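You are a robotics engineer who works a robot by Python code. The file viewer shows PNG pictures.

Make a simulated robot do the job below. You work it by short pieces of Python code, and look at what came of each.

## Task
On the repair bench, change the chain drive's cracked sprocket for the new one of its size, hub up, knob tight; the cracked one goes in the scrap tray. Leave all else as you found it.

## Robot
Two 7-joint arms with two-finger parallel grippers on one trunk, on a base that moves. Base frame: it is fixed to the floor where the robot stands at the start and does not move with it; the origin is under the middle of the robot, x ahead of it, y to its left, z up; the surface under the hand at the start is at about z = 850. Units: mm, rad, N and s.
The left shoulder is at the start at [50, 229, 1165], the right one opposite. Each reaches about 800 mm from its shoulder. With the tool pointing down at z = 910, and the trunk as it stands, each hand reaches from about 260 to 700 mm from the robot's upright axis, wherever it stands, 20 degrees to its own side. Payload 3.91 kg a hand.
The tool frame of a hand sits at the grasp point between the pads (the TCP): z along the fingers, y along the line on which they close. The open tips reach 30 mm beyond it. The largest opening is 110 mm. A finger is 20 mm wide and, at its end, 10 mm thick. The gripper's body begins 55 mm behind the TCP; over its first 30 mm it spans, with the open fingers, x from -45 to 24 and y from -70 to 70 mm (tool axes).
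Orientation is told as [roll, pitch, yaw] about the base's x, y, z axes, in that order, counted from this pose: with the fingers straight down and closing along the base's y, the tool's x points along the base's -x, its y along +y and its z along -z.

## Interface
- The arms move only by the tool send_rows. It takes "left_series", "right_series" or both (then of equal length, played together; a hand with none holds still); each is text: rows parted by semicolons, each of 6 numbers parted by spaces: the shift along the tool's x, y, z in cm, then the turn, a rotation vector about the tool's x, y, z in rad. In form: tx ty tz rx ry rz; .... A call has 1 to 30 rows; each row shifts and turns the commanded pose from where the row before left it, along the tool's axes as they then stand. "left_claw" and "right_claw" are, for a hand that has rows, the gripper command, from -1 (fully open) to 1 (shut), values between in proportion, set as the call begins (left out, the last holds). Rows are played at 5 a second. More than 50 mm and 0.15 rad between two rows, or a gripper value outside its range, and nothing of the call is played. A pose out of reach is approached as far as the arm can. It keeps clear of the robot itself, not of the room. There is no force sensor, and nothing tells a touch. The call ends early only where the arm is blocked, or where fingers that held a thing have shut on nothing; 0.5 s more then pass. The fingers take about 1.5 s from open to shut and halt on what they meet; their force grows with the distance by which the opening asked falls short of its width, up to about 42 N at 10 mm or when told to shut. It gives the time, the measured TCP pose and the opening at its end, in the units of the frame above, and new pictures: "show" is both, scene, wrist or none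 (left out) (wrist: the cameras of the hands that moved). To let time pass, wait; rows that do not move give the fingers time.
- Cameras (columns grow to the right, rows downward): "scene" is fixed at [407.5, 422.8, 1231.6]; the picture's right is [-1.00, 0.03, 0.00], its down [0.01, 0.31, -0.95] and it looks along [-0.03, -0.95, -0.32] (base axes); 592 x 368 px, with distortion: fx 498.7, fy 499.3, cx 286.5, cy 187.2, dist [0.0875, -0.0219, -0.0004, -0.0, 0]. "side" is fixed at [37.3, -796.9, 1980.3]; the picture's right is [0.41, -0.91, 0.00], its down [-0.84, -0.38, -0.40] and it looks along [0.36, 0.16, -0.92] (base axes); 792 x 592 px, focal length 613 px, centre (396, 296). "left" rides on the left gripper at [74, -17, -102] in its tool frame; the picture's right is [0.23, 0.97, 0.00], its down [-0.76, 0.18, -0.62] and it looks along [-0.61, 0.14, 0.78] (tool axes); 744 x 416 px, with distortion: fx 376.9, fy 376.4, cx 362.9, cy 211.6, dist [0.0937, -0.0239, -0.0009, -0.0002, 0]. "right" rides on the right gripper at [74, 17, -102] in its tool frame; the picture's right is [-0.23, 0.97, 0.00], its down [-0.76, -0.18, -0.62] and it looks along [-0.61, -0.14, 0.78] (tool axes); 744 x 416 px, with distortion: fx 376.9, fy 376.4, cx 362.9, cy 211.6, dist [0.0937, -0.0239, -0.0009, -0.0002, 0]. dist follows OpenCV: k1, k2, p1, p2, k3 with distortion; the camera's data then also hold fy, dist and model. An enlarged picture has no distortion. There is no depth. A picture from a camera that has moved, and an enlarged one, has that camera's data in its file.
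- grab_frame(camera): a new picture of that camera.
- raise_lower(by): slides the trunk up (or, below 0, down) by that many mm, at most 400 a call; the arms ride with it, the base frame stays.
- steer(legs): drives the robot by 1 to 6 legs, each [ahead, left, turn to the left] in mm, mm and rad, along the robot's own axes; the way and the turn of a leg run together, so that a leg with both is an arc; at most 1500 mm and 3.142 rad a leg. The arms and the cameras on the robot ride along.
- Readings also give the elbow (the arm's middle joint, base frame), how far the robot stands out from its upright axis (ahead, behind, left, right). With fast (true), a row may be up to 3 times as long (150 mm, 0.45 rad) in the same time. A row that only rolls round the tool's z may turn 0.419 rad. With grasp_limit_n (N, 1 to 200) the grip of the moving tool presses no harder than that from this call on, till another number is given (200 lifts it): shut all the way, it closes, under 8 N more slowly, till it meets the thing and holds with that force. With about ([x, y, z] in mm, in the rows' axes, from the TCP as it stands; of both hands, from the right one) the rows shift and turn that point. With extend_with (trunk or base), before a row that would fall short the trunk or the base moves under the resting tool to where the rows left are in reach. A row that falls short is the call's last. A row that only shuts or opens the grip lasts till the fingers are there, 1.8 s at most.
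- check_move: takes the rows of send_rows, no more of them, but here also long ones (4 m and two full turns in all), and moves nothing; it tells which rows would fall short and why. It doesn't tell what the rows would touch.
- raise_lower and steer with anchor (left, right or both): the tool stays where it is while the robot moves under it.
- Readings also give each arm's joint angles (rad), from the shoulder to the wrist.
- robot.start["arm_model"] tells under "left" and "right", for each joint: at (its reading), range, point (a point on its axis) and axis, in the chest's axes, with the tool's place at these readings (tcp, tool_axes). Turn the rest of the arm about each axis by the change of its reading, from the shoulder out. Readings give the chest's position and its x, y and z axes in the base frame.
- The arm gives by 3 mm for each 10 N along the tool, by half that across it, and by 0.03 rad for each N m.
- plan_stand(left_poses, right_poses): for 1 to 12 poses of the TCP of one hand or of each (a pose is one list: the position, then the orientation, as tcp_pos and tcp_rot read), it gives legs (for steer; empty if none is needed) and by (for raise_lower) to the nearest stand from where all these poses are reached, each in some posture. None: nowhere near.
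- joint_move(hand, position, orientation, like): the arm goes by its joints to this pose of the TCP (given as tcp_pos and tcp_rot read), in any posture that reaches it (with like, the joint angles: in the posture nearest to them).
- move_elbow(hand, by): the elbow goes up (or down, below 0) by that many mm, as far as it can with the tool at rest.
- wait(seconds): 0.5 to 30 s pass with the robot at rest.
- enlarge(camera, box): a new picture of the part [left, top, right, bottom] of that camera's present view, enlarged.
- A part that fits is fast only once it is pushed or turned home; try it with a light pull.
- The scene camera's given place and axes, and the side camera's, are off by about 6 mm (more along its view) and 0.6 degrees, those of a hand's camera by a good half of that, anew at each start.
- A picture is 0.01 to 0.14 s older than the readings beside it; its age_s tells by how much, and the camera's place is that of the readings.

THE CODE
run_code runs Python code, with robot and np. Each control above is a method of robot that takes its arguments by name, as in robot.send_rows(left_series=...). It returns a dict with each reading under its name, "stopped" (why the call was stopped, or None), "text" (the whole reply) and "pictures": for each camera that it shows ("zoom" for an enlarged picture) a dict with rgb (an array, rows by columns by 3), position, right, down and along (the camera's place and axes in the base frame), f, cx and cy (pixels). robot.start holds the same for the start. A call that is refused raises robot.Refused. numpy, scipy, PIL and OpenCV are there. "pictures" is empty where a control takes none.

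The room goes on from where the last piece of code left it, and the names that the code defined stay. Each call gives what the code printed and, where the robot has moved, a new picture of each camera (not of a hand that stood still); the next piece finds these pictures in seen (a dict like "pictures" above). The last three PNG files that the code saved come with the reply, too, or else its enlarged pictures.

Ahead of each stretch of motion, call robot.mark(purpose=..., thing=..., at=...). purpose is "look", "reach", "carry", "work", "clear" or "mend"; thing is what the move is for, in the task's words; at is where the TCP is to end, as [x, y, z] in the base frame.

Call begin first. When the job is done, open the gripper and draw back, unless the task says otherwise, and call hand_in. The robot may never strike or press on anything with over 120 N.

Request:
begin()

```text
The code runs in /workdir/runs/start0.
clock: 0.0
left_tcp_pos: [415.1, -40.7, 1144.2]
left_tcp_rot: [0.001, 0.001, 0.001]
left_opening: 110.2
left_joint angles: [1.81, 0.098, -1.321, 1.449, 1.784, -1.864, 1.414]
left_elbow: [350.1, 236.1, 1242.6]
right_tcp_pos: [316.7, -360.8, 1106.6]
right_tcp_rot: [0.001, 0.0, 0.0]
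right_opening: 110.0
right_joint angles: [-0.117, 1.778, 0.483, 2.15, -1.196, 1.751, -2.466]
right_elbow: [77.5, -531.6, 1234.4]
trunk travel left (down, up): [-385.0, 118.0]
robot x, y, heading: [3.6, -1.4, -0.002]
stands out: [460.0, 295.0, 301.0, 599.0]
chest position: [-0.0, -0.2, 1164.5]
chest axes: [[1.0, 0.0, 0.0], [0.0, 1.0, 0.0], [0.0, 0.0, 1.0]]
at 0 s; pictures: scene, right, left, side
```

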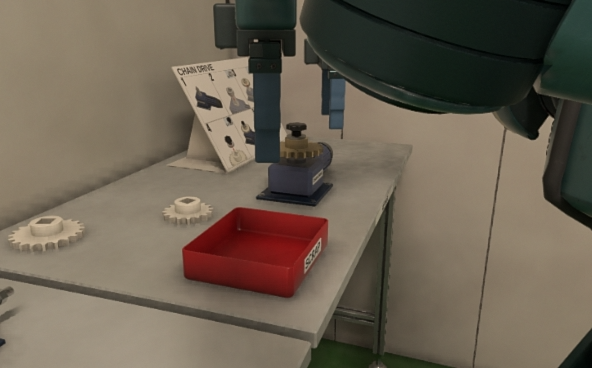

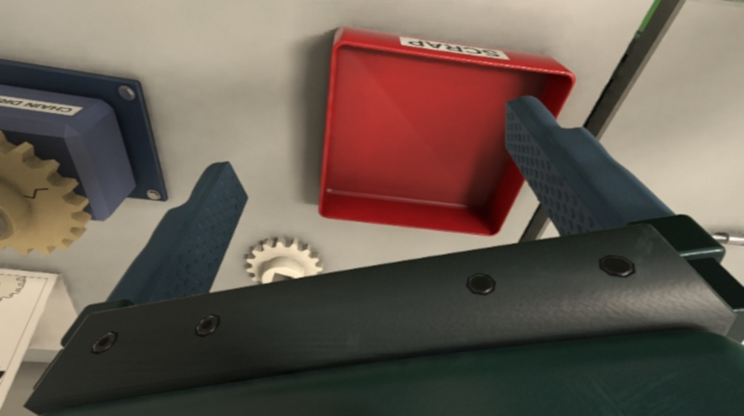

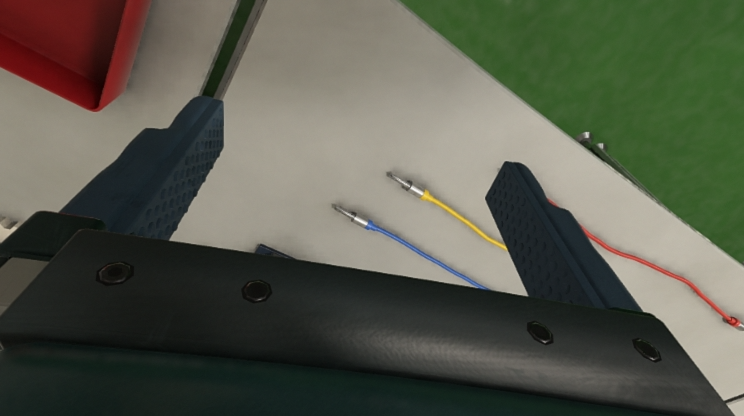

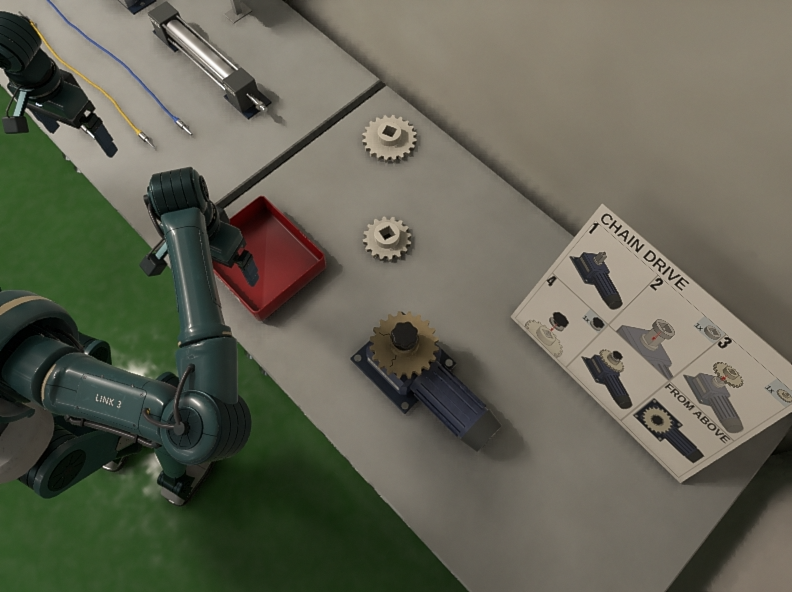

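```python
from PIL import Image
import cv2, json
print(robot.start.keys())
print(robot.start['arm_model'])
def save(p,name):
    Image.fromarray(p['rgb']).save(name)
r=robot.enlarge(camera='side',box=[500,190,792,490]); save(r['pictures']['zoom'],'a.png'); print(r['text'])
r=robot.enlarge(camera='side',box=[340,290,480,420]); save(r['pictures']['zoom'],'b.png'); print({k:v for k,v in r['pictures']['zoom'].items() if k!='rgb'})
r=robot.enlarge(camera='side',box=[320,100,470,280]); save(r['pictures']['zoom'],'c.png')
```

```text
dict_keys(['stopped', 'text', 'clock', 'left_tcp_pos', 'left_tcp_rot', 'left_opening', 'left_joint angles', 'left_elbow', 'right_tcp_pos', 'right_tcp_rot', 'right_opening', 'right_joint angles', 'right_elbow', 'trunk travel left (down, up)', 'robot x, y, heading', 'stands out', 'chest position', 'chest axes', 'pictures', 'arm_model'])
{'left': {'at': [1.81078, 0.09704, -1.32139, 1.4481, 1.78425, -1.86401, 1.41319], 'range': [[-1.15192, 2.96706], [-0.40143, 2.56563], [-2.56563, 2.56563], [0.03491, 2.51327], [-2.86234, 2.86234], [-2.00713, 2.00713], [-3.00197, 3.00197]], 'point': [[50.0, 164.6, 0.0], [50.0, 229.0, 0.0], [139.9, 238.0, 22.0], [350.4, 239.7, 78.6], [383.9, 153.3, 110.4], [414.7, -39.6, 169.3], [414.7, -39.6, 114.3]], 'axis': [[0.0, -1.0, 0.0], [-0.2376, 0.0, 0.9714], [-0.9668, -0.0969, -0.2365], [0.2535, -0.2456, -0.9356], [-0.1507, 0.9454, -0.289], [-0.9875, -0.1573, 0.0002], [0.0002, 0.0001, 1.0]], 'slides': [False, False, False, False, False, False, False], 'tcp': [414.6, -39.6, -20.7], 'tool_axes': [[-1.0, -0.0004, 0.0002], [-0.0004, 1.0, -0.0001], [-0.0002, -0.0001, -1.0]]}, 'right': {'at': [-0.11764, 1.77814, 0.48311, 2.14972, -1.19503, 1.75091, -2.4658], 'range': [[-1.15192, 2.96706], [-0.40143, 2.56563], [-2.56563, 2.56563], [0.03491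, 2.51327], [-2.86234, 2.86234], [-2.00713, 2.00713], [-3.00197, 3.00197]], 'point': [[50.0, -164.6, 0.0], [50.0, -229.0, 0.0], [52.2, -320.0, 19.0], [76.2, -530.4, 70.3], [160.4, -486.7, 94.7], [317.0, -361.1, 131.2], [317.0, -361.1, 76.2]], 'axis': [[0.0, -1.0, 0.0], [-0.9931, 0.0, 0.1174], [0.0242, -0.9786, 0.2044], [-0.3595, 0.1823, 0.9152], [0.7675, 0.6155, 0.1789], [-0.6256, 0.7802, -0.0002], [0.0, -0.0002, -1.0]], 'slides': [False, False, False, False, False, False, False], 'tcp': [317.0, -361.2, -58.8], 'tool_axes': [[-1.0, -0.0001, 0.0], [-0.0001, 1.0, -0.0002], [0.0, -0.0002, -1.0]]}}
1.97 times; it has an f, cx and cy of its own
{'position': array([  37.3, -796.9, 1980.3]), 'right': array([ 0.4128, -0.9108,  0.    ]), 'down': array([-0.8363, -0.3791, -0.3962]), 'along': array([ 0.3609,  0.1636, -0.9182]), 'f': 2792.6, 'cx': 332.2, 'cy': 27.3, 'age_s': 0.033}
at 0 s; pictures: a.png, b.png, c.png
```

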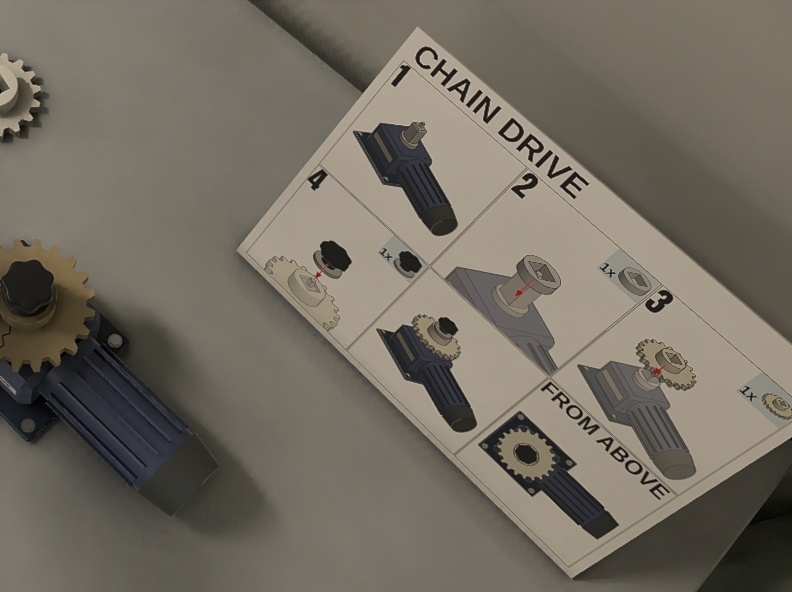

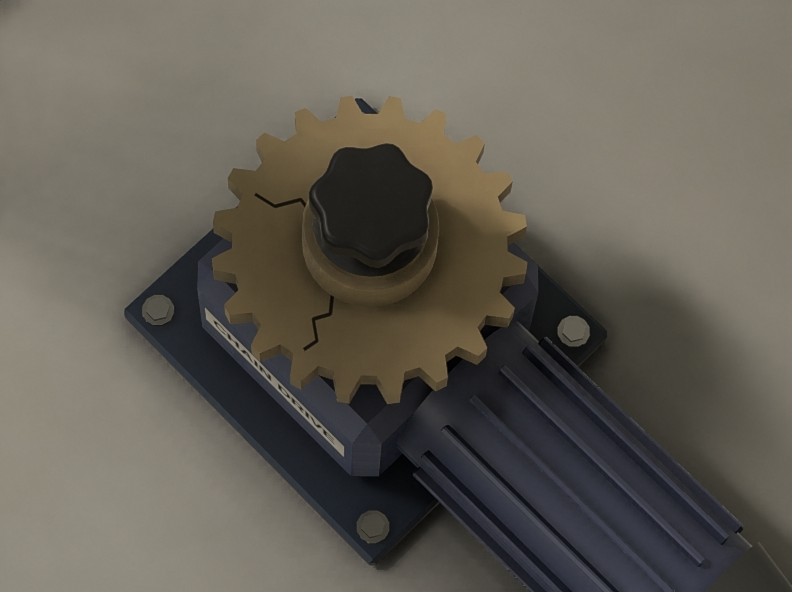

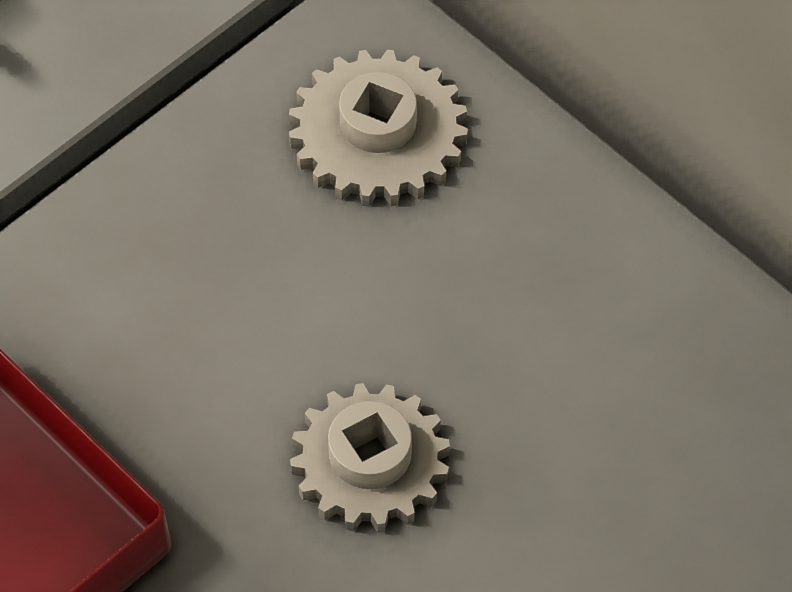

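```python
def zoom(cam,box,name=None):
    r=robot.enlarge(camera=cam,box=box); p=r['pictures']['zoom']
    if name: save(p,name)
    return p
p=zoom('side',[515,230,645,370],'a.png')
p=zoom('side',[610,300,792,440],'b.png')
p=zoom('scene',[245,110,345,210],'c.png')
```

```text
at 0 s; pictures: a.png, b.png, c.png
```

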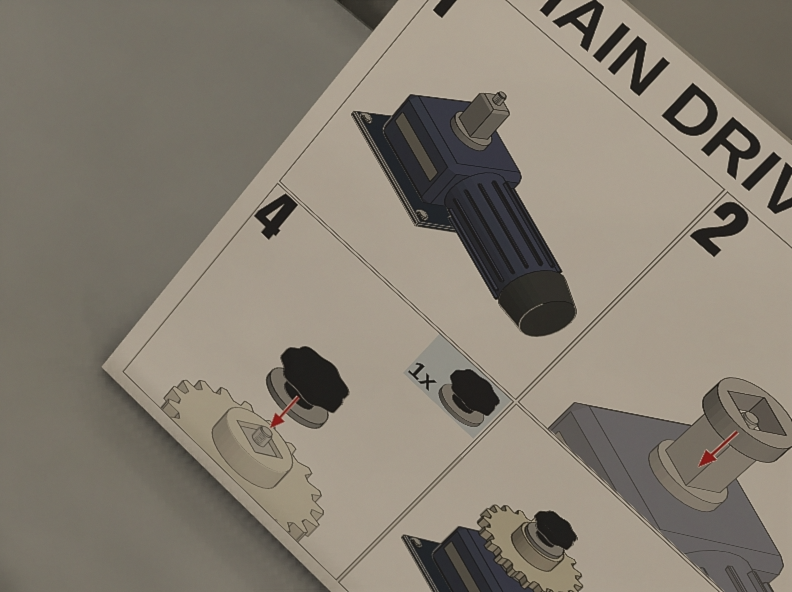

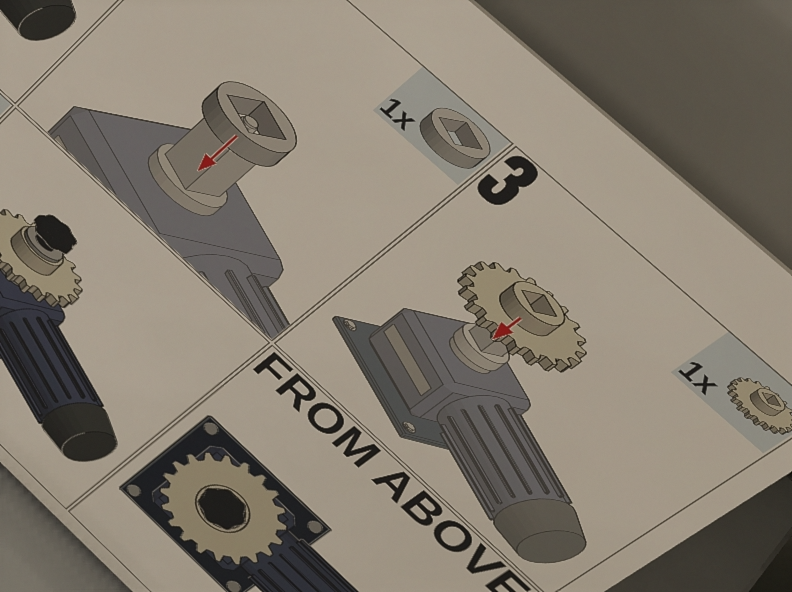

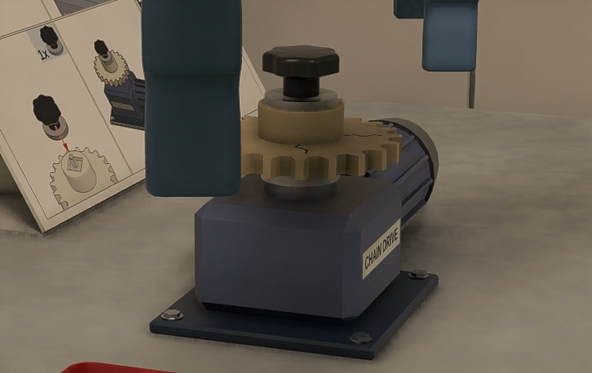

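```python
def ray(p,u,v):
    if 'dist' in p and p['dist'] is not None:
        K=np.array([[p['f'],0,p['cx']],[0,p.get('fy',p['f']),p['cy']],[0,0,1]])
        x,y=cv2.undistortPoints(np.array([[[u,v]]],float),K,np.array(p['dist'],float)).ravel()
    else:
        x=(u-p['cx'])/p['f']; y=(v-p['cy'])/p['f']
    d=np.array(p['along'])+x*np.array(p['right'])+y*np.array(p['down'])
    return np.array(p['position'],float), d/np.linalg.norm(d)
def atz(p,u,v,z):
    o,d=ray(p,u,v); return o+d*(z-o[2])/d[2]
def tri(*obs):
    A=np.zeros((3,3));b=np.zeros(3);R=[]
    for p,u,v in obs:
        o,d=ray(p,u,v);M=np.eye(3)-np.outer(d,d);A+=M;b+=M@o;R.append((M,o))
    X=np.linalg.solve(A,b)
    return X,[round(float(np.linalg.norm(M@(X-o))),1) for M,o in R]
def proj(p,X):
    X=np.atleast_2d(X)-np.array(p['position'])
    c=np.stack([X@np.array(p['right']),X@np.array(p['down']),X@np.array(p['along'])],1)
    if 'dist' in p and p['dist'] is not None:
        K=np.array([[p['f'],0,p['cx']],[0,p.get('fy',p['f']),p['cy']],[0,0,1]])
        return cv2.projectPoints(c,np.zeros(3),np.zeros(3),K,np.array(p['dist'],float))[0].reshape(-1,2)
    return np.stack([p['cx']+p['f']*c[:,0]/c[:,2],p['cy']+p['f']*c[:,1]/c[:,2]],1)
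np.set_printoptions(precision=3,suppress=True,linewidth=160)
P0=robot.start['pictures']
for k in P0: print(k,{a:b for a,b in P0[k].items() if a!='rgb'})
sc_drive=zoom('scene',[250,112,346,172],'a.png')
sc_new=zoom('scene',[0,200,96,260],'b.png')
sd_new=zoom('side',[346,105,434,171],'c.png')
sd_drive=zoom('side',[340,290,480,420])
```

```text
scene {'position': array([ 407.5,  422.8, 1231.6]), 'right': array([-1.   ,  0.029,  0.   ]), 'down': array([ 0.009,  0.315, -0.949]), 'along': array([-0.027, -0.949, -0.315]), 'f': 498.7, 'cx': 286.5, 'cy': 187.2, 'fy': 499.3, 'dist': array([ 0.087, -0.022, -0.   , -0.   ,  0.   ]), 'model': 'radial', 'age_s': 0.014}
right {'position': array([ 243.7, -343.3, 1208.1]), 'right': array([0.227, 0.974, 0.001]), 'down': array([ 0.761, -0.178,  0.624]), 'along': array([ 0.607, -0.141, -0.782]), 'f': 376.9, 'cx': 362.9, 'cy': 211.6, 'fy': 376.4, 'dist': array([ 0.094, -0.024, -0.001, -0.   ,  0.   ]), 'model': 'radial', 'age_s': 0.018}
left {'position': array([ 341.8,  -57.1, 1246.7]), 'right': array([-0.228,  0.974,  0.001]), 'down': array([0.762, 0.177, 0.623]), 'along': array([ 0.607,  0.143, -0.782]), 'f': 376.9, 'cx': 362.9, 'cy': 211.6, 'fy': 376.4, 'dist': array([ 0.094, -0.024, -0.001, -0.   ,  0.   ]), 'model': 'radial', 'age_s': 0.026}
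side {'position': array([  37.3, -796.9, 1980.3]), 'right': array([ 0.413, -0.911,  0.   ]), 'down': array([-0.836, -0.379, -0.396]), 'along': array([ 0.361,  0.164, -0.918]), 'f': 613.2, 'cx': 396.0, 'cy': 296.0, 'age_s': 0.033}
at 0 s; pictures: a.png, b.png, c.png
```

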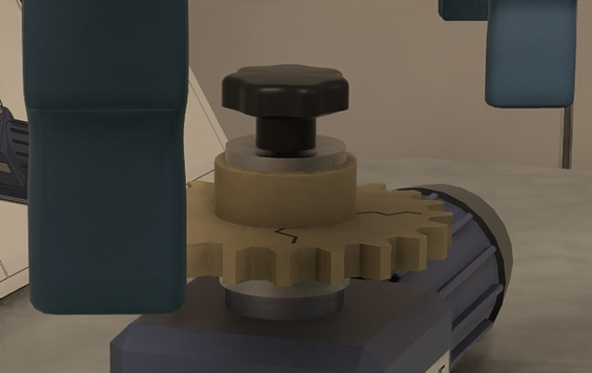

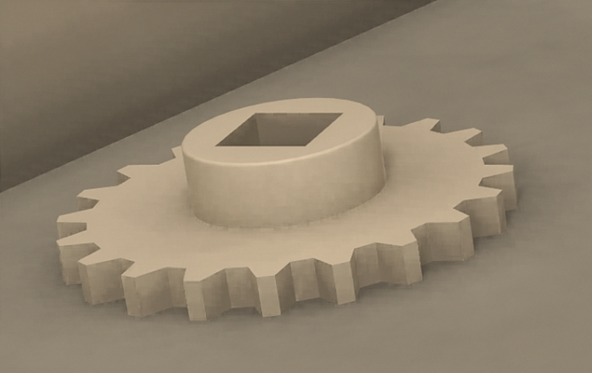

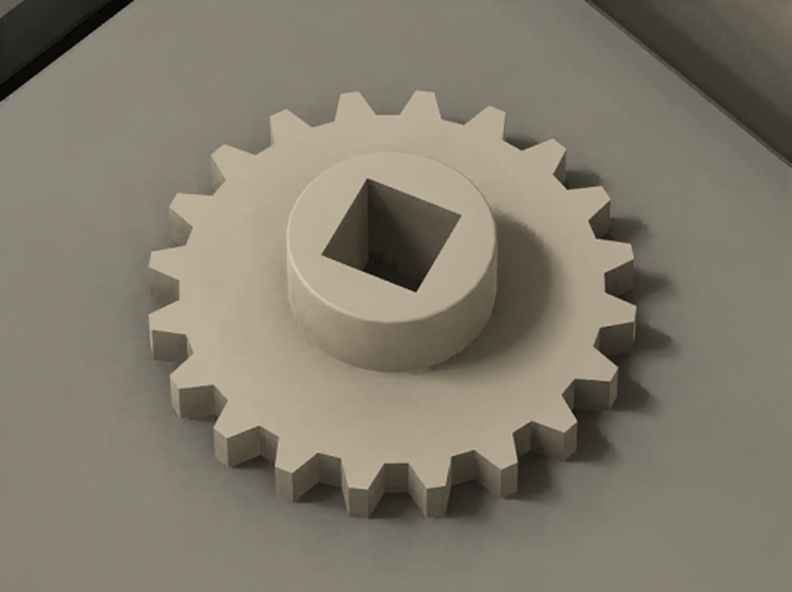

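```python
pairs=[((368,179),(215,146)),((462,215),(255,113)),((417,292),(343,113)),((322,255),(306,146))]
C=[]
for a,b in pairs:
    X,e=tri((sd_new,*a),(sc_new,*b));print(X,e);C.append(X)
C=np.array(C);print('new hub top',C.mean(0))
for i in range(4):
    d=C[(i+1)%4]-C[i];print(np.linalg.norm(d),np.degrees(np.arctan2(d[1],d[0])))
z=C.mean(0)[2]
Cs=np.array([atz(sd_new,*a,z) for a,b in pairs]);print(Cs.mean(0))
for i in range(4):
    d=Cs[(i+1)%4]-Cs[i];print(np.linalg.norm(d),np.degrees(np.arctan2(d[1],d[0])))
print('hub d',np.linalg.norm(atz(sd_new,287,238,z)-atz(sd_new,497,238,z)))
print('gear d',np.linalg.norm(atz(sd_new,149,322,z-18)-atz(sd_new,633,252,z-18)))
K,e=tri((sd_drive,371,200),(sc_drive,285,76));print('knob top',K,e)
print('knob d',np.linalg.norm(atz(sd_drive,310,200,K[2])-atz(sd_drive,433,200,K[2])))
H,e=tri((sd_drive,370,226),(sc_drive,286,160));print('hub top',H,e)
G,e=tri((sd_drive,369,247),(sc_drive,286,211));print('gear top',G,e)
print('gear d',np.linalg.norm(atz(sd_drive,213,264,G[2])-atz(sd_drive,527,222,G[2])))
```

```text
[ 827.142 -416.323  891.12 ] [2.5, 2.5]
[ 826.735 -441.743  891.028] [2.6, 2.6]
[ 801.233 -441.246  890.941] [2.6, 2.6]
[ 801.518 -415.723  891.135] [2.7, 2.7]
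new hub top [ 814.157 -428.759  891.056]
25.42340550552428 -90.91628604203753
25.507305829770825 178.88493497591116
25.525808086138564 89.3608923513993
25.63119557694994 -1.3410801444469034
[ 817.351 -427.881  891.056]
25.483130012034746 -90.92735170993011
25.531654626486898 179.0063321831673
25.660229766413305 88.88498839937186
25.44843110031171 -1.3923105113533838
hub d 51.21638521360443
gear d 121.24920992391665
knob top [ 356.971 -666.466 1016.895] [2.1, 2.1]
knob d 45.01139178193743
hub top [ 356.959 -666.175  986.443] [2.6, 2.6]
gear top [ 356.1   -666.8    967.159] [1.9, 1.9]
gear d 121.33968678295545
at 0 s; pictures: none, as the robot has not moved
```

```python
S=P0['side']
for n,(u,v) in dict(edge1=(77,172),edge2=(270,370),edge3=(468,590),back1=(386,84),back2=(570,232),gap=(215,207),end1=(668,590),end2=(780,447)).items():
    print(n,atz(S,u,v,855))
sd_tray=zoom('side',[195,180,345,330],'a.png')
sc_tray=zoom('scene',[170,195,340,305],'b.png')
p=zoom('side',[0,260,330,540],'c.png')
```

```text
edge1 [460.612 161.901 855.   ]
edge2 [ 241.336 -441.606  855.   ]
edge3 [  45.834 -923.939  855.   ]
back1 [ 963.931 -351.059  855.   ]
back2 [ 762.801 -867.843  855.   ]
gap [ 508.542 -159.572  855.   ]
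end1 [  182.554 -1225.598   855.   ]
end2 [  495.353 -1350.948   855.   ]
at 0 s; pictures: a.png, b.png, c.png
```

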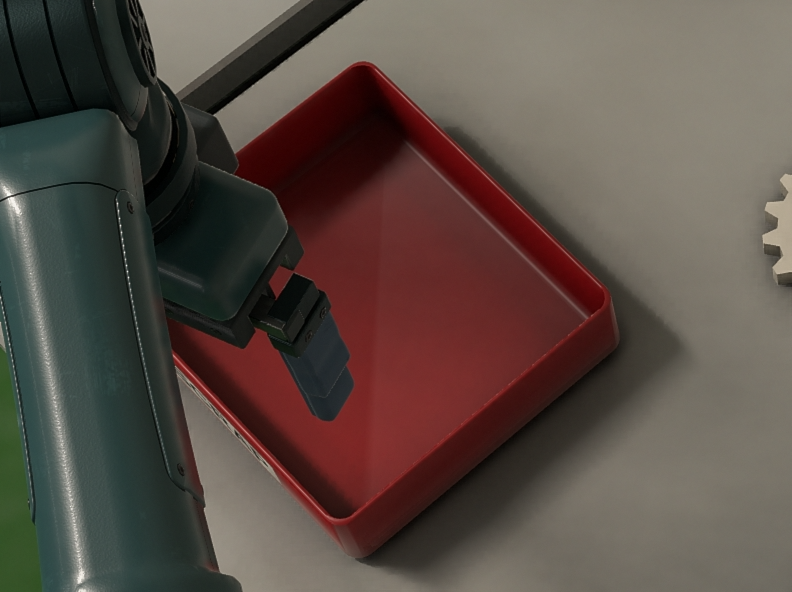

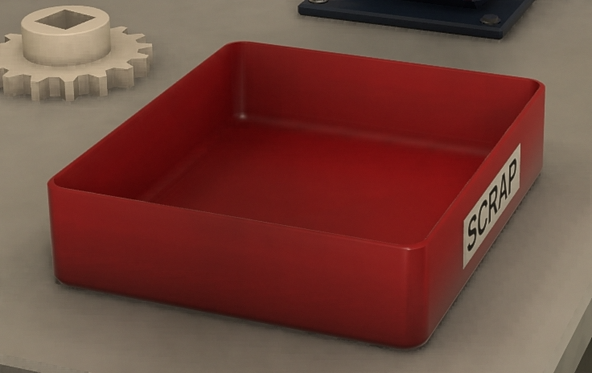

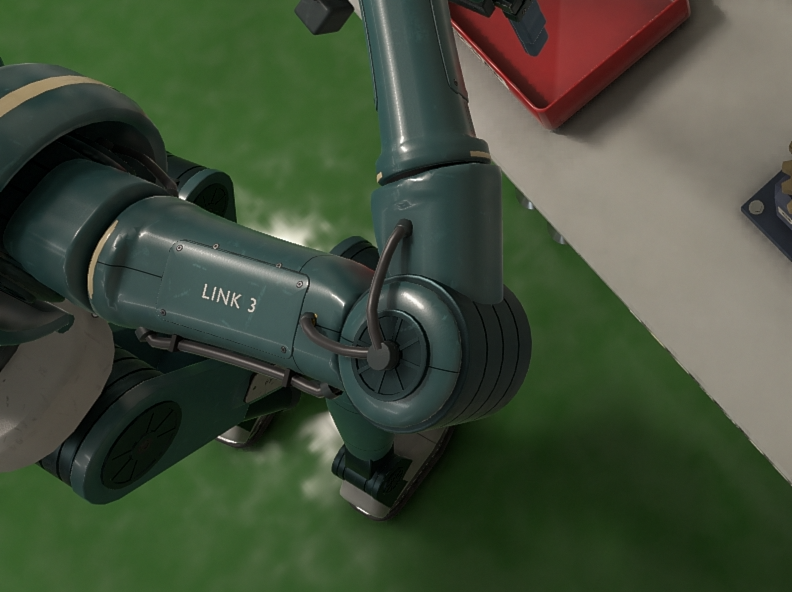

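```python
for n,(u,v) in dict(f1=(216,356),f2=(229,372),f3=(68,158),f4=(79,170)).items():
    print(n,atz(S,u,v,5))
for a,b in [((362,64),(52,181)),((610,296),(236,42)),((340,524),(541,82))]:
    print('tray rim',tri((sd_tray,*a),(sc_tray,*b)))
print('tray foot',tri((sd_tray,360,558),(sc_tray,541,172)))
print(atz(sc_tray,415,247,905))
p=zoom('scene',[280,170,592,368],'a.png')
sd_knob=zoom('side',[380,316,428,352],'b.png')
p=zoom('right',[0,40,260,280],'c.png')
r=robot.plan_stand(left_poses=[[815,-428,905,0,0,0],[357,-666,1000,0,0,-1.57],[430,-340,900,0,0,-1]],right_poses=[[357,-666,1030,0,0,0]])
print(r['text'])
```

```text
f1 [363.217  16.085   5.   ]
f2 [333.045 -52.234   5.   ]
f3 [819.528 956.972   5.   ]
f4 [791.128 884.64    5.   ]
tray rim (array([ 544.458, -264.025,  909.599]), [2.2, 2.2])
tray rim (array([ 476.504, -441.602,  907.746]), [3.7, 3.7])
tray rim (array([ 316.489, -379.07 ,  907.033]), [2.3, 2.3])
tray foot (array([ 316.495, -377.757,  857.767]), [3.4, 3.4])
[ 384.566 -204.322  905.   ]
legs: None
by: None
at 0 s; pictures: scene, side, a.png, b.png, c.png
```

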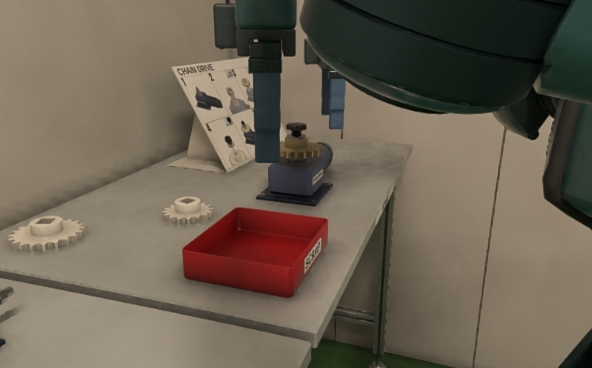

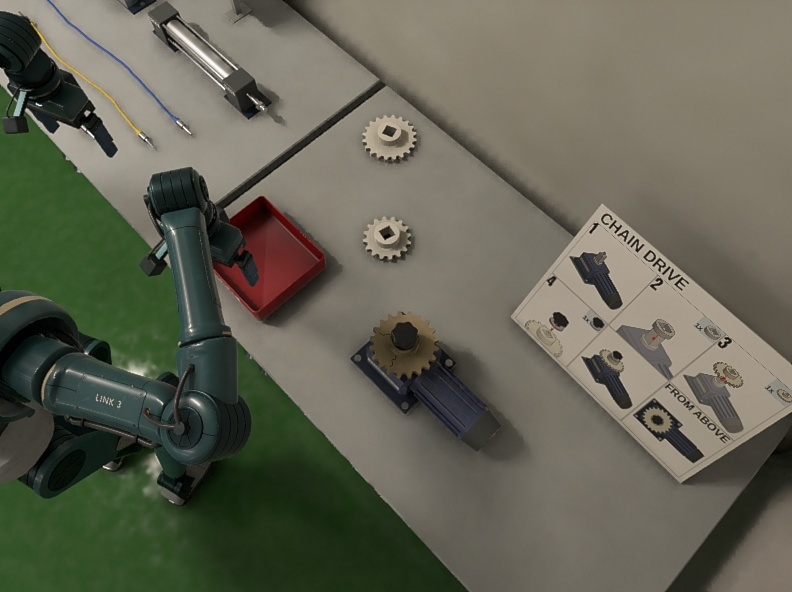

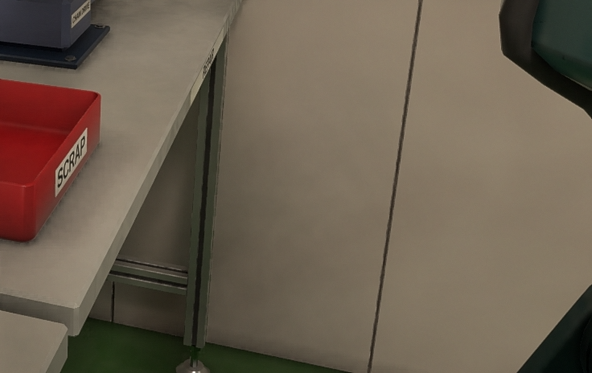

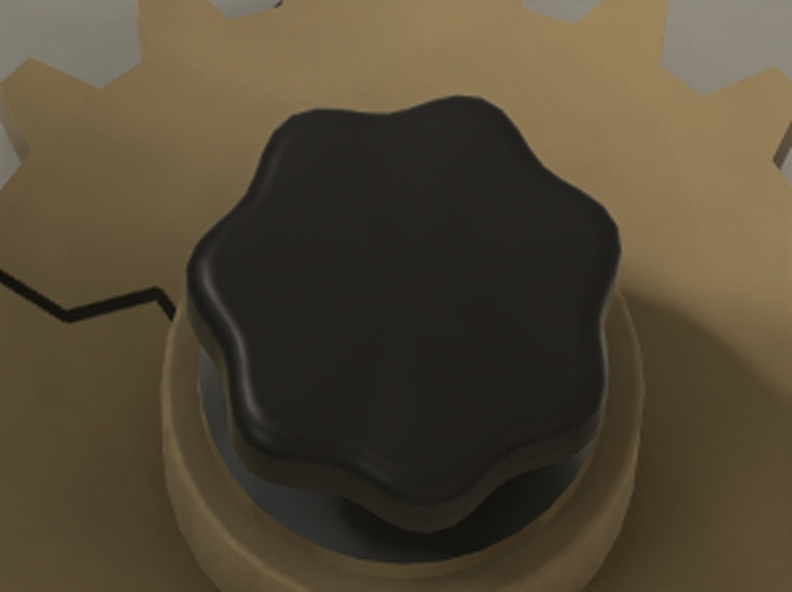

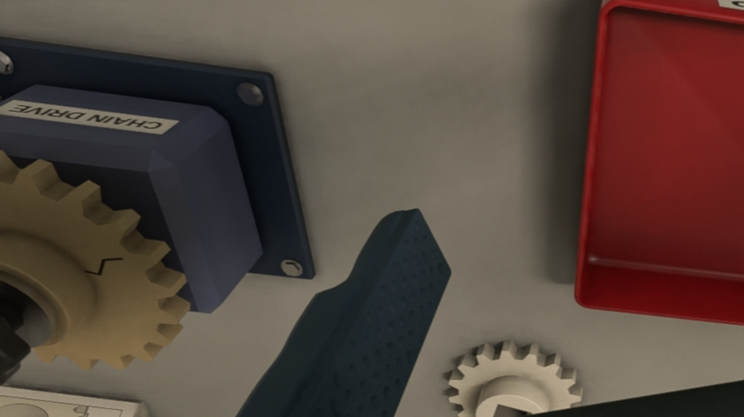

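```python
pz=zoom('side',[0,260,330,540])
E=[atz(pz,500,168,857),atz(pz,790,483,857),atz(S,468,590,857)]
print(np.array(E))
d=E[0]-E[2];print('edge dir',np.degrees(np.arctan2(d[1],d[0])))
print('foot',atz(pz,365,515,0),atz(pz,458,430,0))
from scipy.spatial.transform import Rotation as Rot
from scipy.optimize import least_squares
AM=robot.start['arm_model']
R0=np.diag([-1.,1,-1])
def rpy2R(r): return Rot.from_euler('xyz',r).as_matrix()@R0
def R2rpy(R): return Rot.from_matrix(R@R0.T).as_euler('xyz')
def fk(h,q):
    m=AM[h];R=np.eye(3);t=np.zeros(3);pts=[]
    for i in range(7):
        a=np.array(m['axis'][i]);a=a/np.linalg.norm(a);p=np.array(m['point'][i])
        pts.append(R@p+t)
        Ri=Rot.from_rotvec(a*(q[i]-m['at'][i])).as_matrix()
        t=t+R@(p-Ri@p);R=R@Ri
    return R@np.array(m['tcp'])+t, R@np.array(m['tool_axes']).T, np.array(pts)
def Rz(a): return Rot.from_euler('z',a).as_matrix()
def ik(h,pos,R,q0,stand,w=0.5):
    c=np.array([stand[0],stand[1],stand[3]]);Rc=Rz(stand[2])
    p=Rc.T@(np.array(pos)-c);Rt=Rc.T@R
    rg=np.array(AM[h]['range']);lo=rg[:,0]+0.03;hi=rg[:,1]-0.03
    q0=np.clip(q0,lo+1e-4,hi-1e-4)
    def f(q):
        a,b,_=fk(h,q)
        return np.r_[a-p,200*Rot.from_matrix(b@Rt.T).as_rotvec(),w*(q-q0)]
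    s=least_squares(f,q0,bounds=(lo,hi))
    return s.x,np.linalg.norm(s.fun[:6]),Rc@fk(h,s.x)[2][3]+c
for h in('left','right'):
    a,b,pts=fk(h,AM[h]['at']);print(np.linalg.norm(pts[3]-pts[1]),np.linalg.norm(pts[5]-pts[3]))
```

```text
[[ 267.858 -353.313  857.   ]
 [ 127.129 -713.02   857.   ]
 [  45.819 -923.713  857.   ]]
edge dir 68.73052052120457
foot [ -99.299 -106.157    0.   ] [  60.167 -166.778    0.   ]
310.69697455881345 300.6151526453715
310.596989682772 300.5926479473508
at 0 s; pictures: 020_zoom.png
```

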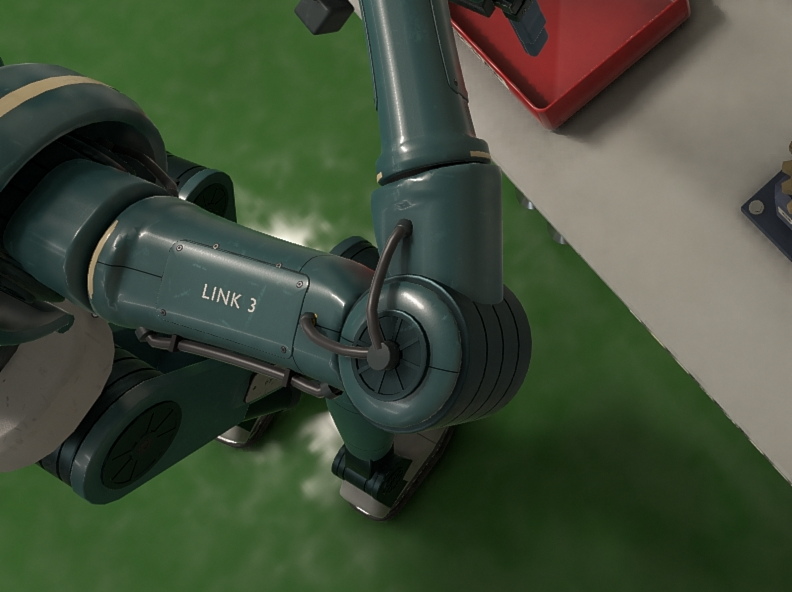

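```python
st=robot.start
def pose(r,h): return np.array(r[h+'_tcp_pos'],float), rpy2R(r[h+'_tcp_rot'])
for h in('right','left'):
    p,R=pose(st,h)
    print(h,proj(P0[h],[p+R@np.array(v) for v in[(10,-55,30),(-10,-55,30),(10,55,30),(-10,55,30)]]).round(1).tolist())
    print(' scene',proj(sc_drive,[p+R@np.array(v) for v in[(10,-55,30),(-10,-55,30),(10,55,30),(-10,55,30),(10,65,30),(-10,65,30)]]).round(1).tolist())
stand=[-13,-364,-0.8,1164.5]
def Rtool(yaw,tilt=0): return Rz(yaw)@Rot.from_euler('y',tilt).as_matrix()@R0
print('tilted tool axes',Rtool(-np.pi,0.436))
q=np.array(AM['left']['at'])
for n,pos,yaw,tilt in [('wait',(450,-400,1100),-1.6,0),('old',(357,-666,1000),-2.2,0),('oldup',(357,-666,1070),-2.2,0),('trayup',(430,-322,1000),-2.6,0),('tray',(430,-322,908),-2.6,0),('mid',(600,-370,1000),-2.9,0.2),('new',(806,-428,905),-np.pi,0.436),('newup',(806,-428,970),-np.pi,0.436),('drv',(350,-660,1070),-np.pi-0.4,0.436),('drv',(350,-660,1000),-np.pi-0.4,0.436),('drv',(350,-660,1000),-np.pi-1.2,0.436)]:
    q,e,el=ik('left',pos,Rtool(yaw,tilt),q,stand);print(n,q,round(e,2),el)
q=np.array(AM['right']['at'])
for yaw in np.linspace(-0.8,-5.6,5):
    q,e,el=ik('right',(357,-666,1028),Rtool(yaw),q,stand);print(round(yaw,2),q,round(e,2),el)
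fr1=zoom('right',[170,140,294,210],'a.png');fr2=zoom('right',[460,90,584,160],'b.png')
```

```text
right [[220.5, 158.1], [242.3, 197.7], [506.8, 96.4], [506.0, 145.8]]
 scene [[504.5, 36.4], [431.9, 36.7], [556.7, 119.4], [474.0, 119.9], [562.2, 128.1], [478.4, 128.6]]
left [[215.9, 95.4], [217.0, 144.7], [501.1, 157.0], [479.7, 196.5]]
 scene [[152.8, 162.9], [36.2, 163.8], [158.6, 339.3], [13.3, 340.6], [159.2, 359.7], [10.6, 361.1]]
tilted tool axes [[ 0.906  0.     0.422]
 [ 0.    -1.     0.   ]
 [ 0.422  0.    -0.906]]
wait [ 1.673  1.255 -1.234  2.121  1.836 -1.919  0.118] 0.0 [ 472.027 -120.111 1182.756]
old [ 1.54   0.377 -1.45   1.572  1.542 -1.68  -0.208] 0.0 [ 460.605 -385.718 1157.788]
oldup [ 1.653  0.355 -1.38   1.526  1.64  -1.793 -0.214] 0.0 [ 456.613 -390.538 1192.714]
trayup [ 1.584  1.638 -1.476  2.401  1.65  -1.644 -1.035] 0.0 [ 408.271  -23.128 1166.42 ]
tray [ 1.395  1.613 -1.676  2.375  1.371 -1.372 -1.018] 0.0 [ 413.475  -28.598 1161.228]
mid [ 1.615  1.345 -1.552  1.836  1.396 -1.619 -1.619] 0.0 [ 461.575  -96.681 1168.804]
new [ 1.42   0.85  -1.615  0.796  1.281 -1.082 -2.287] 0.01 [ 494.956 -242.875 1130.735]
newup [ 1.542  0.885 -1.603  0.855  1.274 -1.212 -2.305] 0.0 [ 496.667 -233.89  1157.769]
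drv [ 1.793  0.358 -1.569  1.82   1.372 -1.717 -1.314] 0.0 [ 452.681 -385.769 1230.207]
drv [ 1.681  0.359 -1.666  1.852  1.24  -1.626 -1.251] 0.0 [ 456.836 -389.649 1195.186]
drv [ 1.663  0.563 -1.649  1.972  1.251 -1.289 -2.072] 0.0 [ 482.077 -331.88  1188.023]
-0.8 [-1.122  2.536  1.226  1.948 -1.287  0.948 -1.882] 137.84 [ -89.236 -845.307 1273.614]
-2.0 [-1.122  2.536  1.226  1.948 -1.287  0.948 -0.682] 137.83 [ -89.236 -845.307 1273.612]
-3.2 [-1.122  2.536  1.226  1.948 -1.287  0.948  0.518] 137.77 [ -89.236 -845.308 1273.611]
-4.4 [-1.122  2.536  1.226  1.948 -1.287  0.948  1.718] 137.75 [ -89.236 -845.308 1273.612]
-5.6 [-1.122  2.536  1.226  1.948 -1.287  0.948  2.918] 137.78 [ -89.236 -845.307 1273.613]
at 0 s; pictures: a.png, b.png
```

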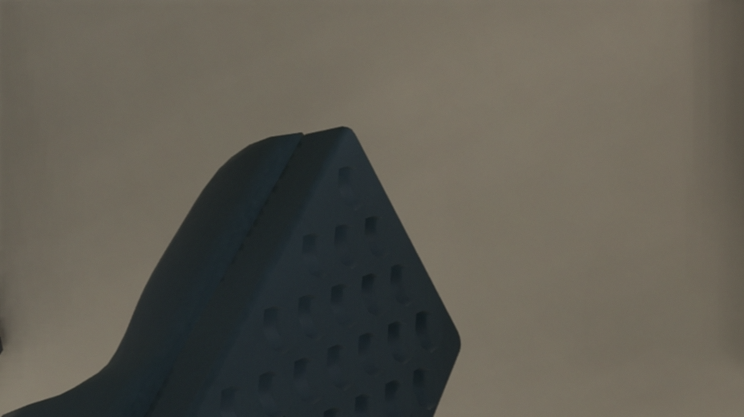

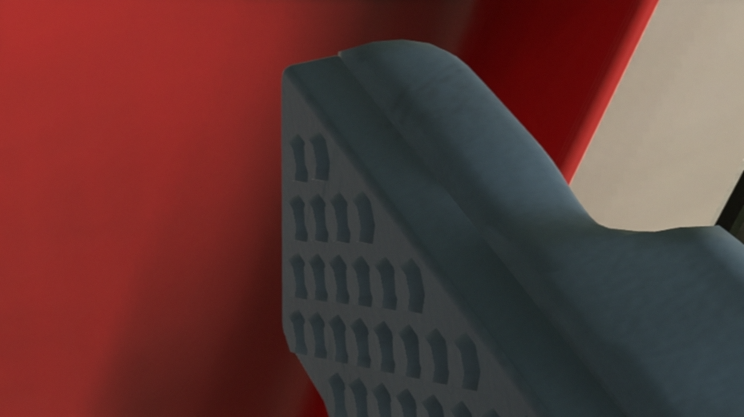

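```python
th=-0.8
d=np.array([-13-3.6,-364+1.4,0]); v=Rz(-th/2)@d/np.sinc(th/2/np.pi)
print(v)
robot.mark(purpose='reach',thing="chain drive's knob",at=[357,-666,1028])
r=robot.steer(legs=[[float(v[0]),float(v[1]),th]])
print(r['text']); last=r
```

```text
[ 129.335 -349.692    0.   ]
clock: 3.7
left_tcp_pos: [249.7, -681.7, 1144.2]
left_tcp_rot: [-0.001, -0.001, -0.792]
left_opening: 110.2
left_joint angles: [1.812, 0.098, -1.321, 1.449, 1.784, -1.864, 1.414]
left_elbow: [403.6, -442.1, 1244.9]
right_tcp_pos: [-47.3, -838.0, 1105.8]
right_tcp_rot: [0.001, -0.001, -0.794]
right_opening: 110.0
right_joint angles: [-0.117, 1.778, 0.483, 2.15, -1.196, 1.751, -2.466]
right_elbow: [-339.8, -785.3, 1235.1]
trunk travel left (down, up): [-385.0, 118.0]
robot x, y, heading: [-14.4, -356.2, -0.793]
stands out: [460.0, 295.0, 301.0, 599.0]
chest position: [-13.0, -359.1, 1165.2]
chest axes: [[0.7018, -0.7124, 0.0002], [0.7124, 0.7018, -0.0003], [0.0001, 0.0003, 1.0]]
at 4 s; pictures: scene, right, left, side
```

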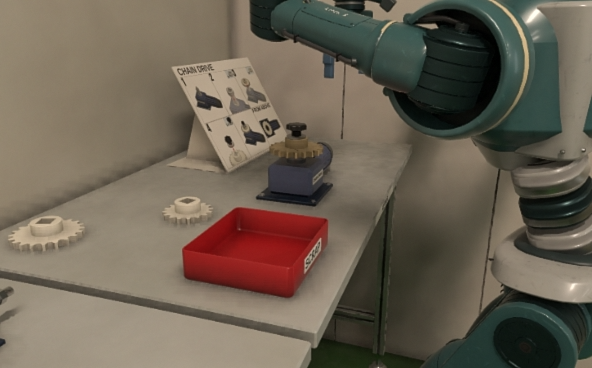

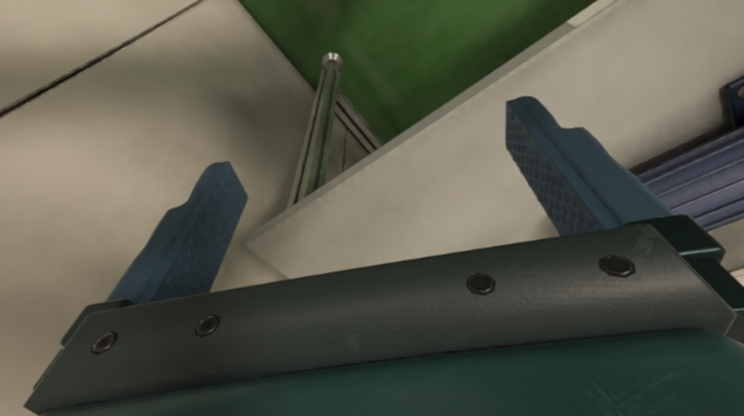

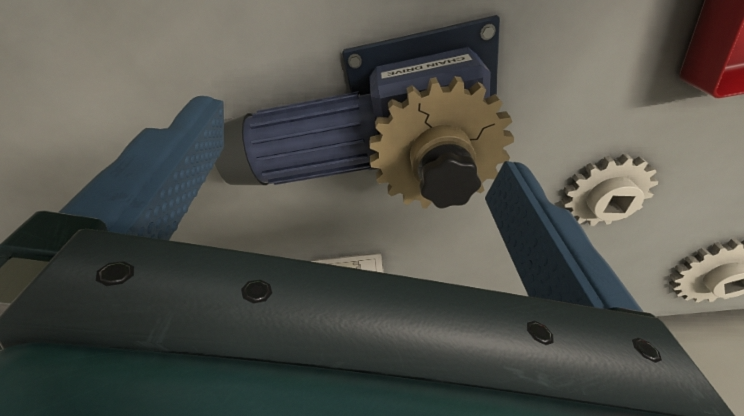

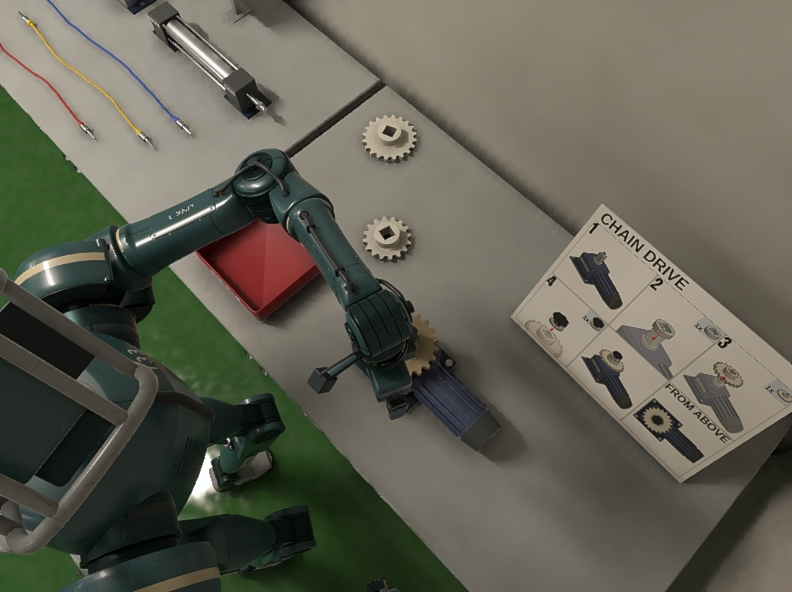

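```python
L1=seen['left']; L1pose=pose(last,'left')
l1_drive=zoom('left',[330,60,560,215],'a.png')
l1_plate=zoom('left',[325,5,525,117],'b.png')
l1_small=zoom('left',[550,140,744,310])
sc_drive2=zoom('scene',[250,112,346,172])
sc_plate=zoom('scene',[248,152,344,212],'c.png')
def mkrows(p0,Rm0,poses):
    rows=[];p=np.array(p0,float);R=Rm0
    for p1,R1 in poses:
        t=R.T@(np.array(p1)-p)/10; w=Rot.from_matrix(R.T@R1).as_rotvec()
        rows.append(' '.join('%.5f'%x for x in np.r_[t,w])); p=np.array(p1,float);R=R1
    return '; '.join(rows)
def bez(pts,s):
    pts=[np.array(p,float) for p in pts]
    while len(pts)>1: pts=[a+(b-a)*s for a,b in zip(pts[:-1],pts[1:])]
    return pts[0]
def path(pts,y0,y1,n,t0=0,t1=0,ease=True):
    out=[]
    for i in range(1,n+1):
        s=i/n; e=(0.5*s+0.5*s*s*(3-2*s)) if ease else s
        out.append((bez(pts,e),Rtool(y0+(y1-y0)*s,t0+(t1-t0)*s)))
    return out
pl,Rl=pose(last,'left');pr,Rr=pose(last,'right')
lp=path([pl,(440,-560,1144),(490,-370,1120)],-0.792,-1.5,12)
rp=path([pr,(200,-830,1120),(357,-666,1085)],-0.794,-0.794-4.44,30)
lp+= [lp[-1]]*18
c=robot.check_move(left_series=mkrows(pl,Rl,lp),right_series=mkrows(pr,Rr,rp));print(c['text'])
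print({k:v for k,v in c.items() if k not in('text',)})
```

```text
right hand would fall short: row 18, 19, 20, 21, 22, 23, 24, 25, 26, 28 (row 18: joint 1, 2 at its end (1 is at the shoulder); short by 11.0 mm and 0.087 rad; no clear posture reaches the last pose from here; it does with the base -71.0 mm ahead and 71.0 to the left; with extend_with the robot looks for a place from which the rows are in reach)
{'stopped': None, 'right hand would fall short': 'row 18, 19, 20, 21, 22, 23, 24, 25, 26, 28 (row 18: joint 1, 2 at its end (1 is at the shoulder); short by 11.0 mm and 0.087 rad; no clear posture reaches the last pose from here; it does with the base -71.0 mm ahead and 71.0 to the left; with extend_with the robot looks for a place from which the rows are in reach)', 'pictures': {}}
at 4 s; pictures: scene, side, a.png, b.png, c.png
```

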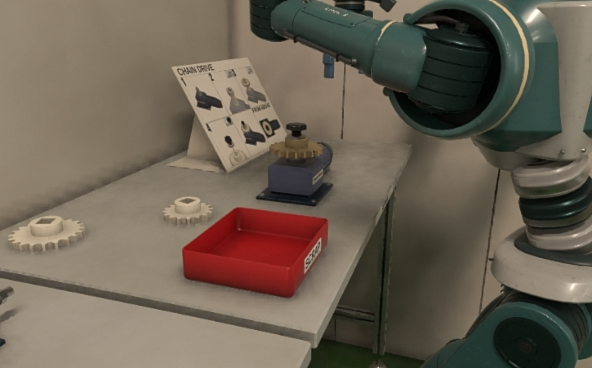

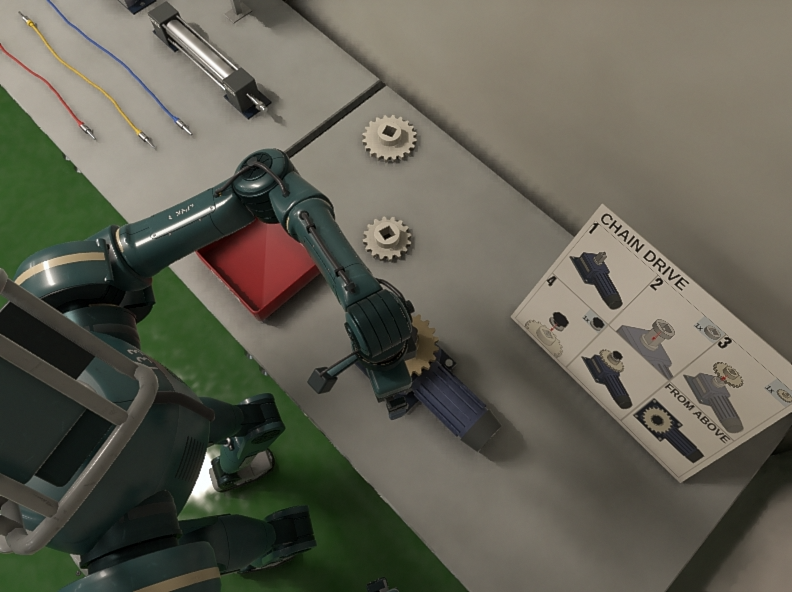

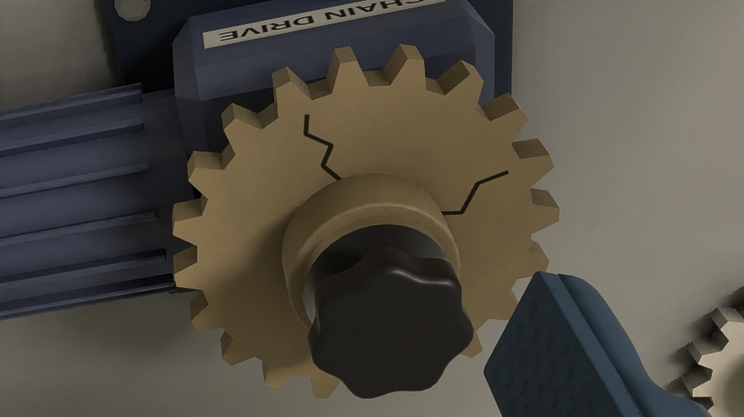

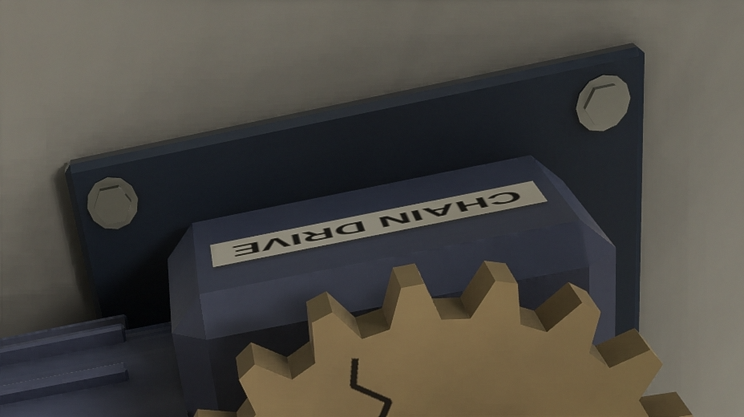

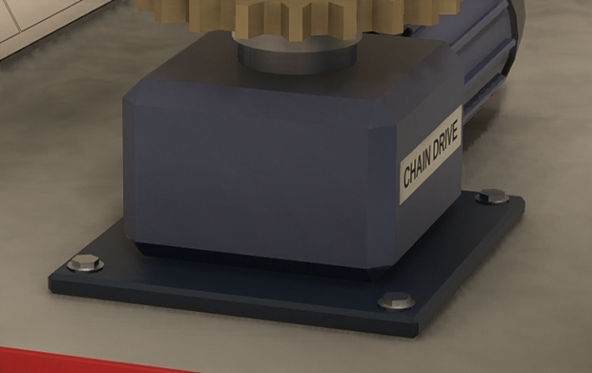

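```python
for n,a,b,c_ in [('crack1',(254,194),(508,172),(295,242)),('kink',(299,200),(462,212),(277,231)),('crack2',(304,349),(307,115),(421,213)),('knob',(371,200),(390,331),(285,76))]:
    print(n,tri((sd_drive,*a),(l1_drive,*b),(sc_drive,*c_)),tri((l1_drive,*b),(sc_drive,*c_)),tri((sd_drive,*a),(sc_drive,*c_)))
lp=path([pl,(440,-560,1144),(500,-380,1110)],-0.792,-2.2,10)
robot.mark(purpose='clear',thing="chain drive's knob",at=[500,-380,1110])
last=robot.send_rows(left_series=mkrows(pl,Rl,lp),left_claw=1-2*74/110)
print(last['text'])
cmd={'left':lp[-1]}
stand=[-13,-359,-0.793,1165.2]
for q0 in ([1.7,0.1,1.4,1.2,-1.7,1.8,2.8],[1.5,0.1,1.7,1.2,-1.4,1.8,2.8]):
  for z in (1085,1028):
    q,e,el=ik('right',(357,-666,z),Rtool(-5.5),np.array(q0),stand);print(z,q,round(e,2),el)
```

```text
crack1 (array([ 355.617, -621.822,  967.374]), [5.1, 4.2, 2.5]) (array([ 353.971, -625.654,  965.965]), [1.0, 1.0]) (array([ 356.156, -617.823,  968.262]), [2.8, 2.8])
kink (array([ 360.845, -638.393,  967.227]), [4.8, 4.0, 2.2]) (array([ 359.401, -642.074,  965.791]), [0.8, 0.8]) (array([ 361.428, -634.592,  967.982]), [2.5, 2.5])
crack2 (array([ 307.713, -664.32 ,  967.445]), [4.3, 3.5, 2.6]) (array([ 306.322, -667.636,  965.894]), [1.3, 1.3]) (array([ 308.236, -660.932,  967.634]), [2.6, 2.6])
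knob (array([ 355.805, -669.427, 1015.843]), [4.5, 3.9, 1.0]) (array([ 354.231, -672.416, 1014.67 ]), [0.6, 0.6]) (array([ 356.971, -666.466, 1016.895]), [2.1, 2.1])
clock: 6.2
left_tcp_pos: [499.6, -381.1, 1111.7]
left_tcp_rot: [-0.001, -0.002, -2.201]
left_opening: 74.0
left_joint angles: [1.805, 1.285, -1.384, 1.957, 1.799, -1.922, -0.689]
left_elbow: [462.5, -102.9, 1193.0]
right_tcp_pos: [-47.6, -838.5, 1105.5]
right_tcp_rot: [0.001, -0.001, -0.794]
right_opening: 110.0
right_joint angles: [-0.119, 1.777, 0.482, 2.15, -1.196, 1.751, -2.466]
right_elbow: [-339.8, -785.3, 1235.1]
left joints allow a turn about the tool's z of: [2.269, -3.665]
trunk travel left (down, up): [-385.0, 118.0]
robot x, y, heading: [-14.5, -356.4, -0.793]
stands out: [435.0, 295.0, 585.0, 599.0]
chest position: [-13.2, -359.6, 1165.7]
chest axes: [[0.7016, -0.7125, 0.0], [0.7125, 0.7016, 0.0], [0.0, 0.0, 1.0]]
1085 [ 1.527 -0.026 -1.121  1.226 -1.777  1.977  2.765] 0.0 [  94.645 -757.52  1160.228]
1028 [ 1.348 -0.032 -1.066  1.281 -1.959  1.977  2.74 ] 0.0 [  91.589 -752.511 1106.411]
1085 [ 1.527 -0.026 -1.121  1.226 -1.777  1.977  2.765] 0.0 [  94.644 -757.52  1160.228]
1028 [ 1.348 -0.032 -1.066  1.281 -1.959  1.977  2.74 ] 0.0 [  91.589 -752.511 1106.411]
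at 6 s; pictures: scene, left, side
```

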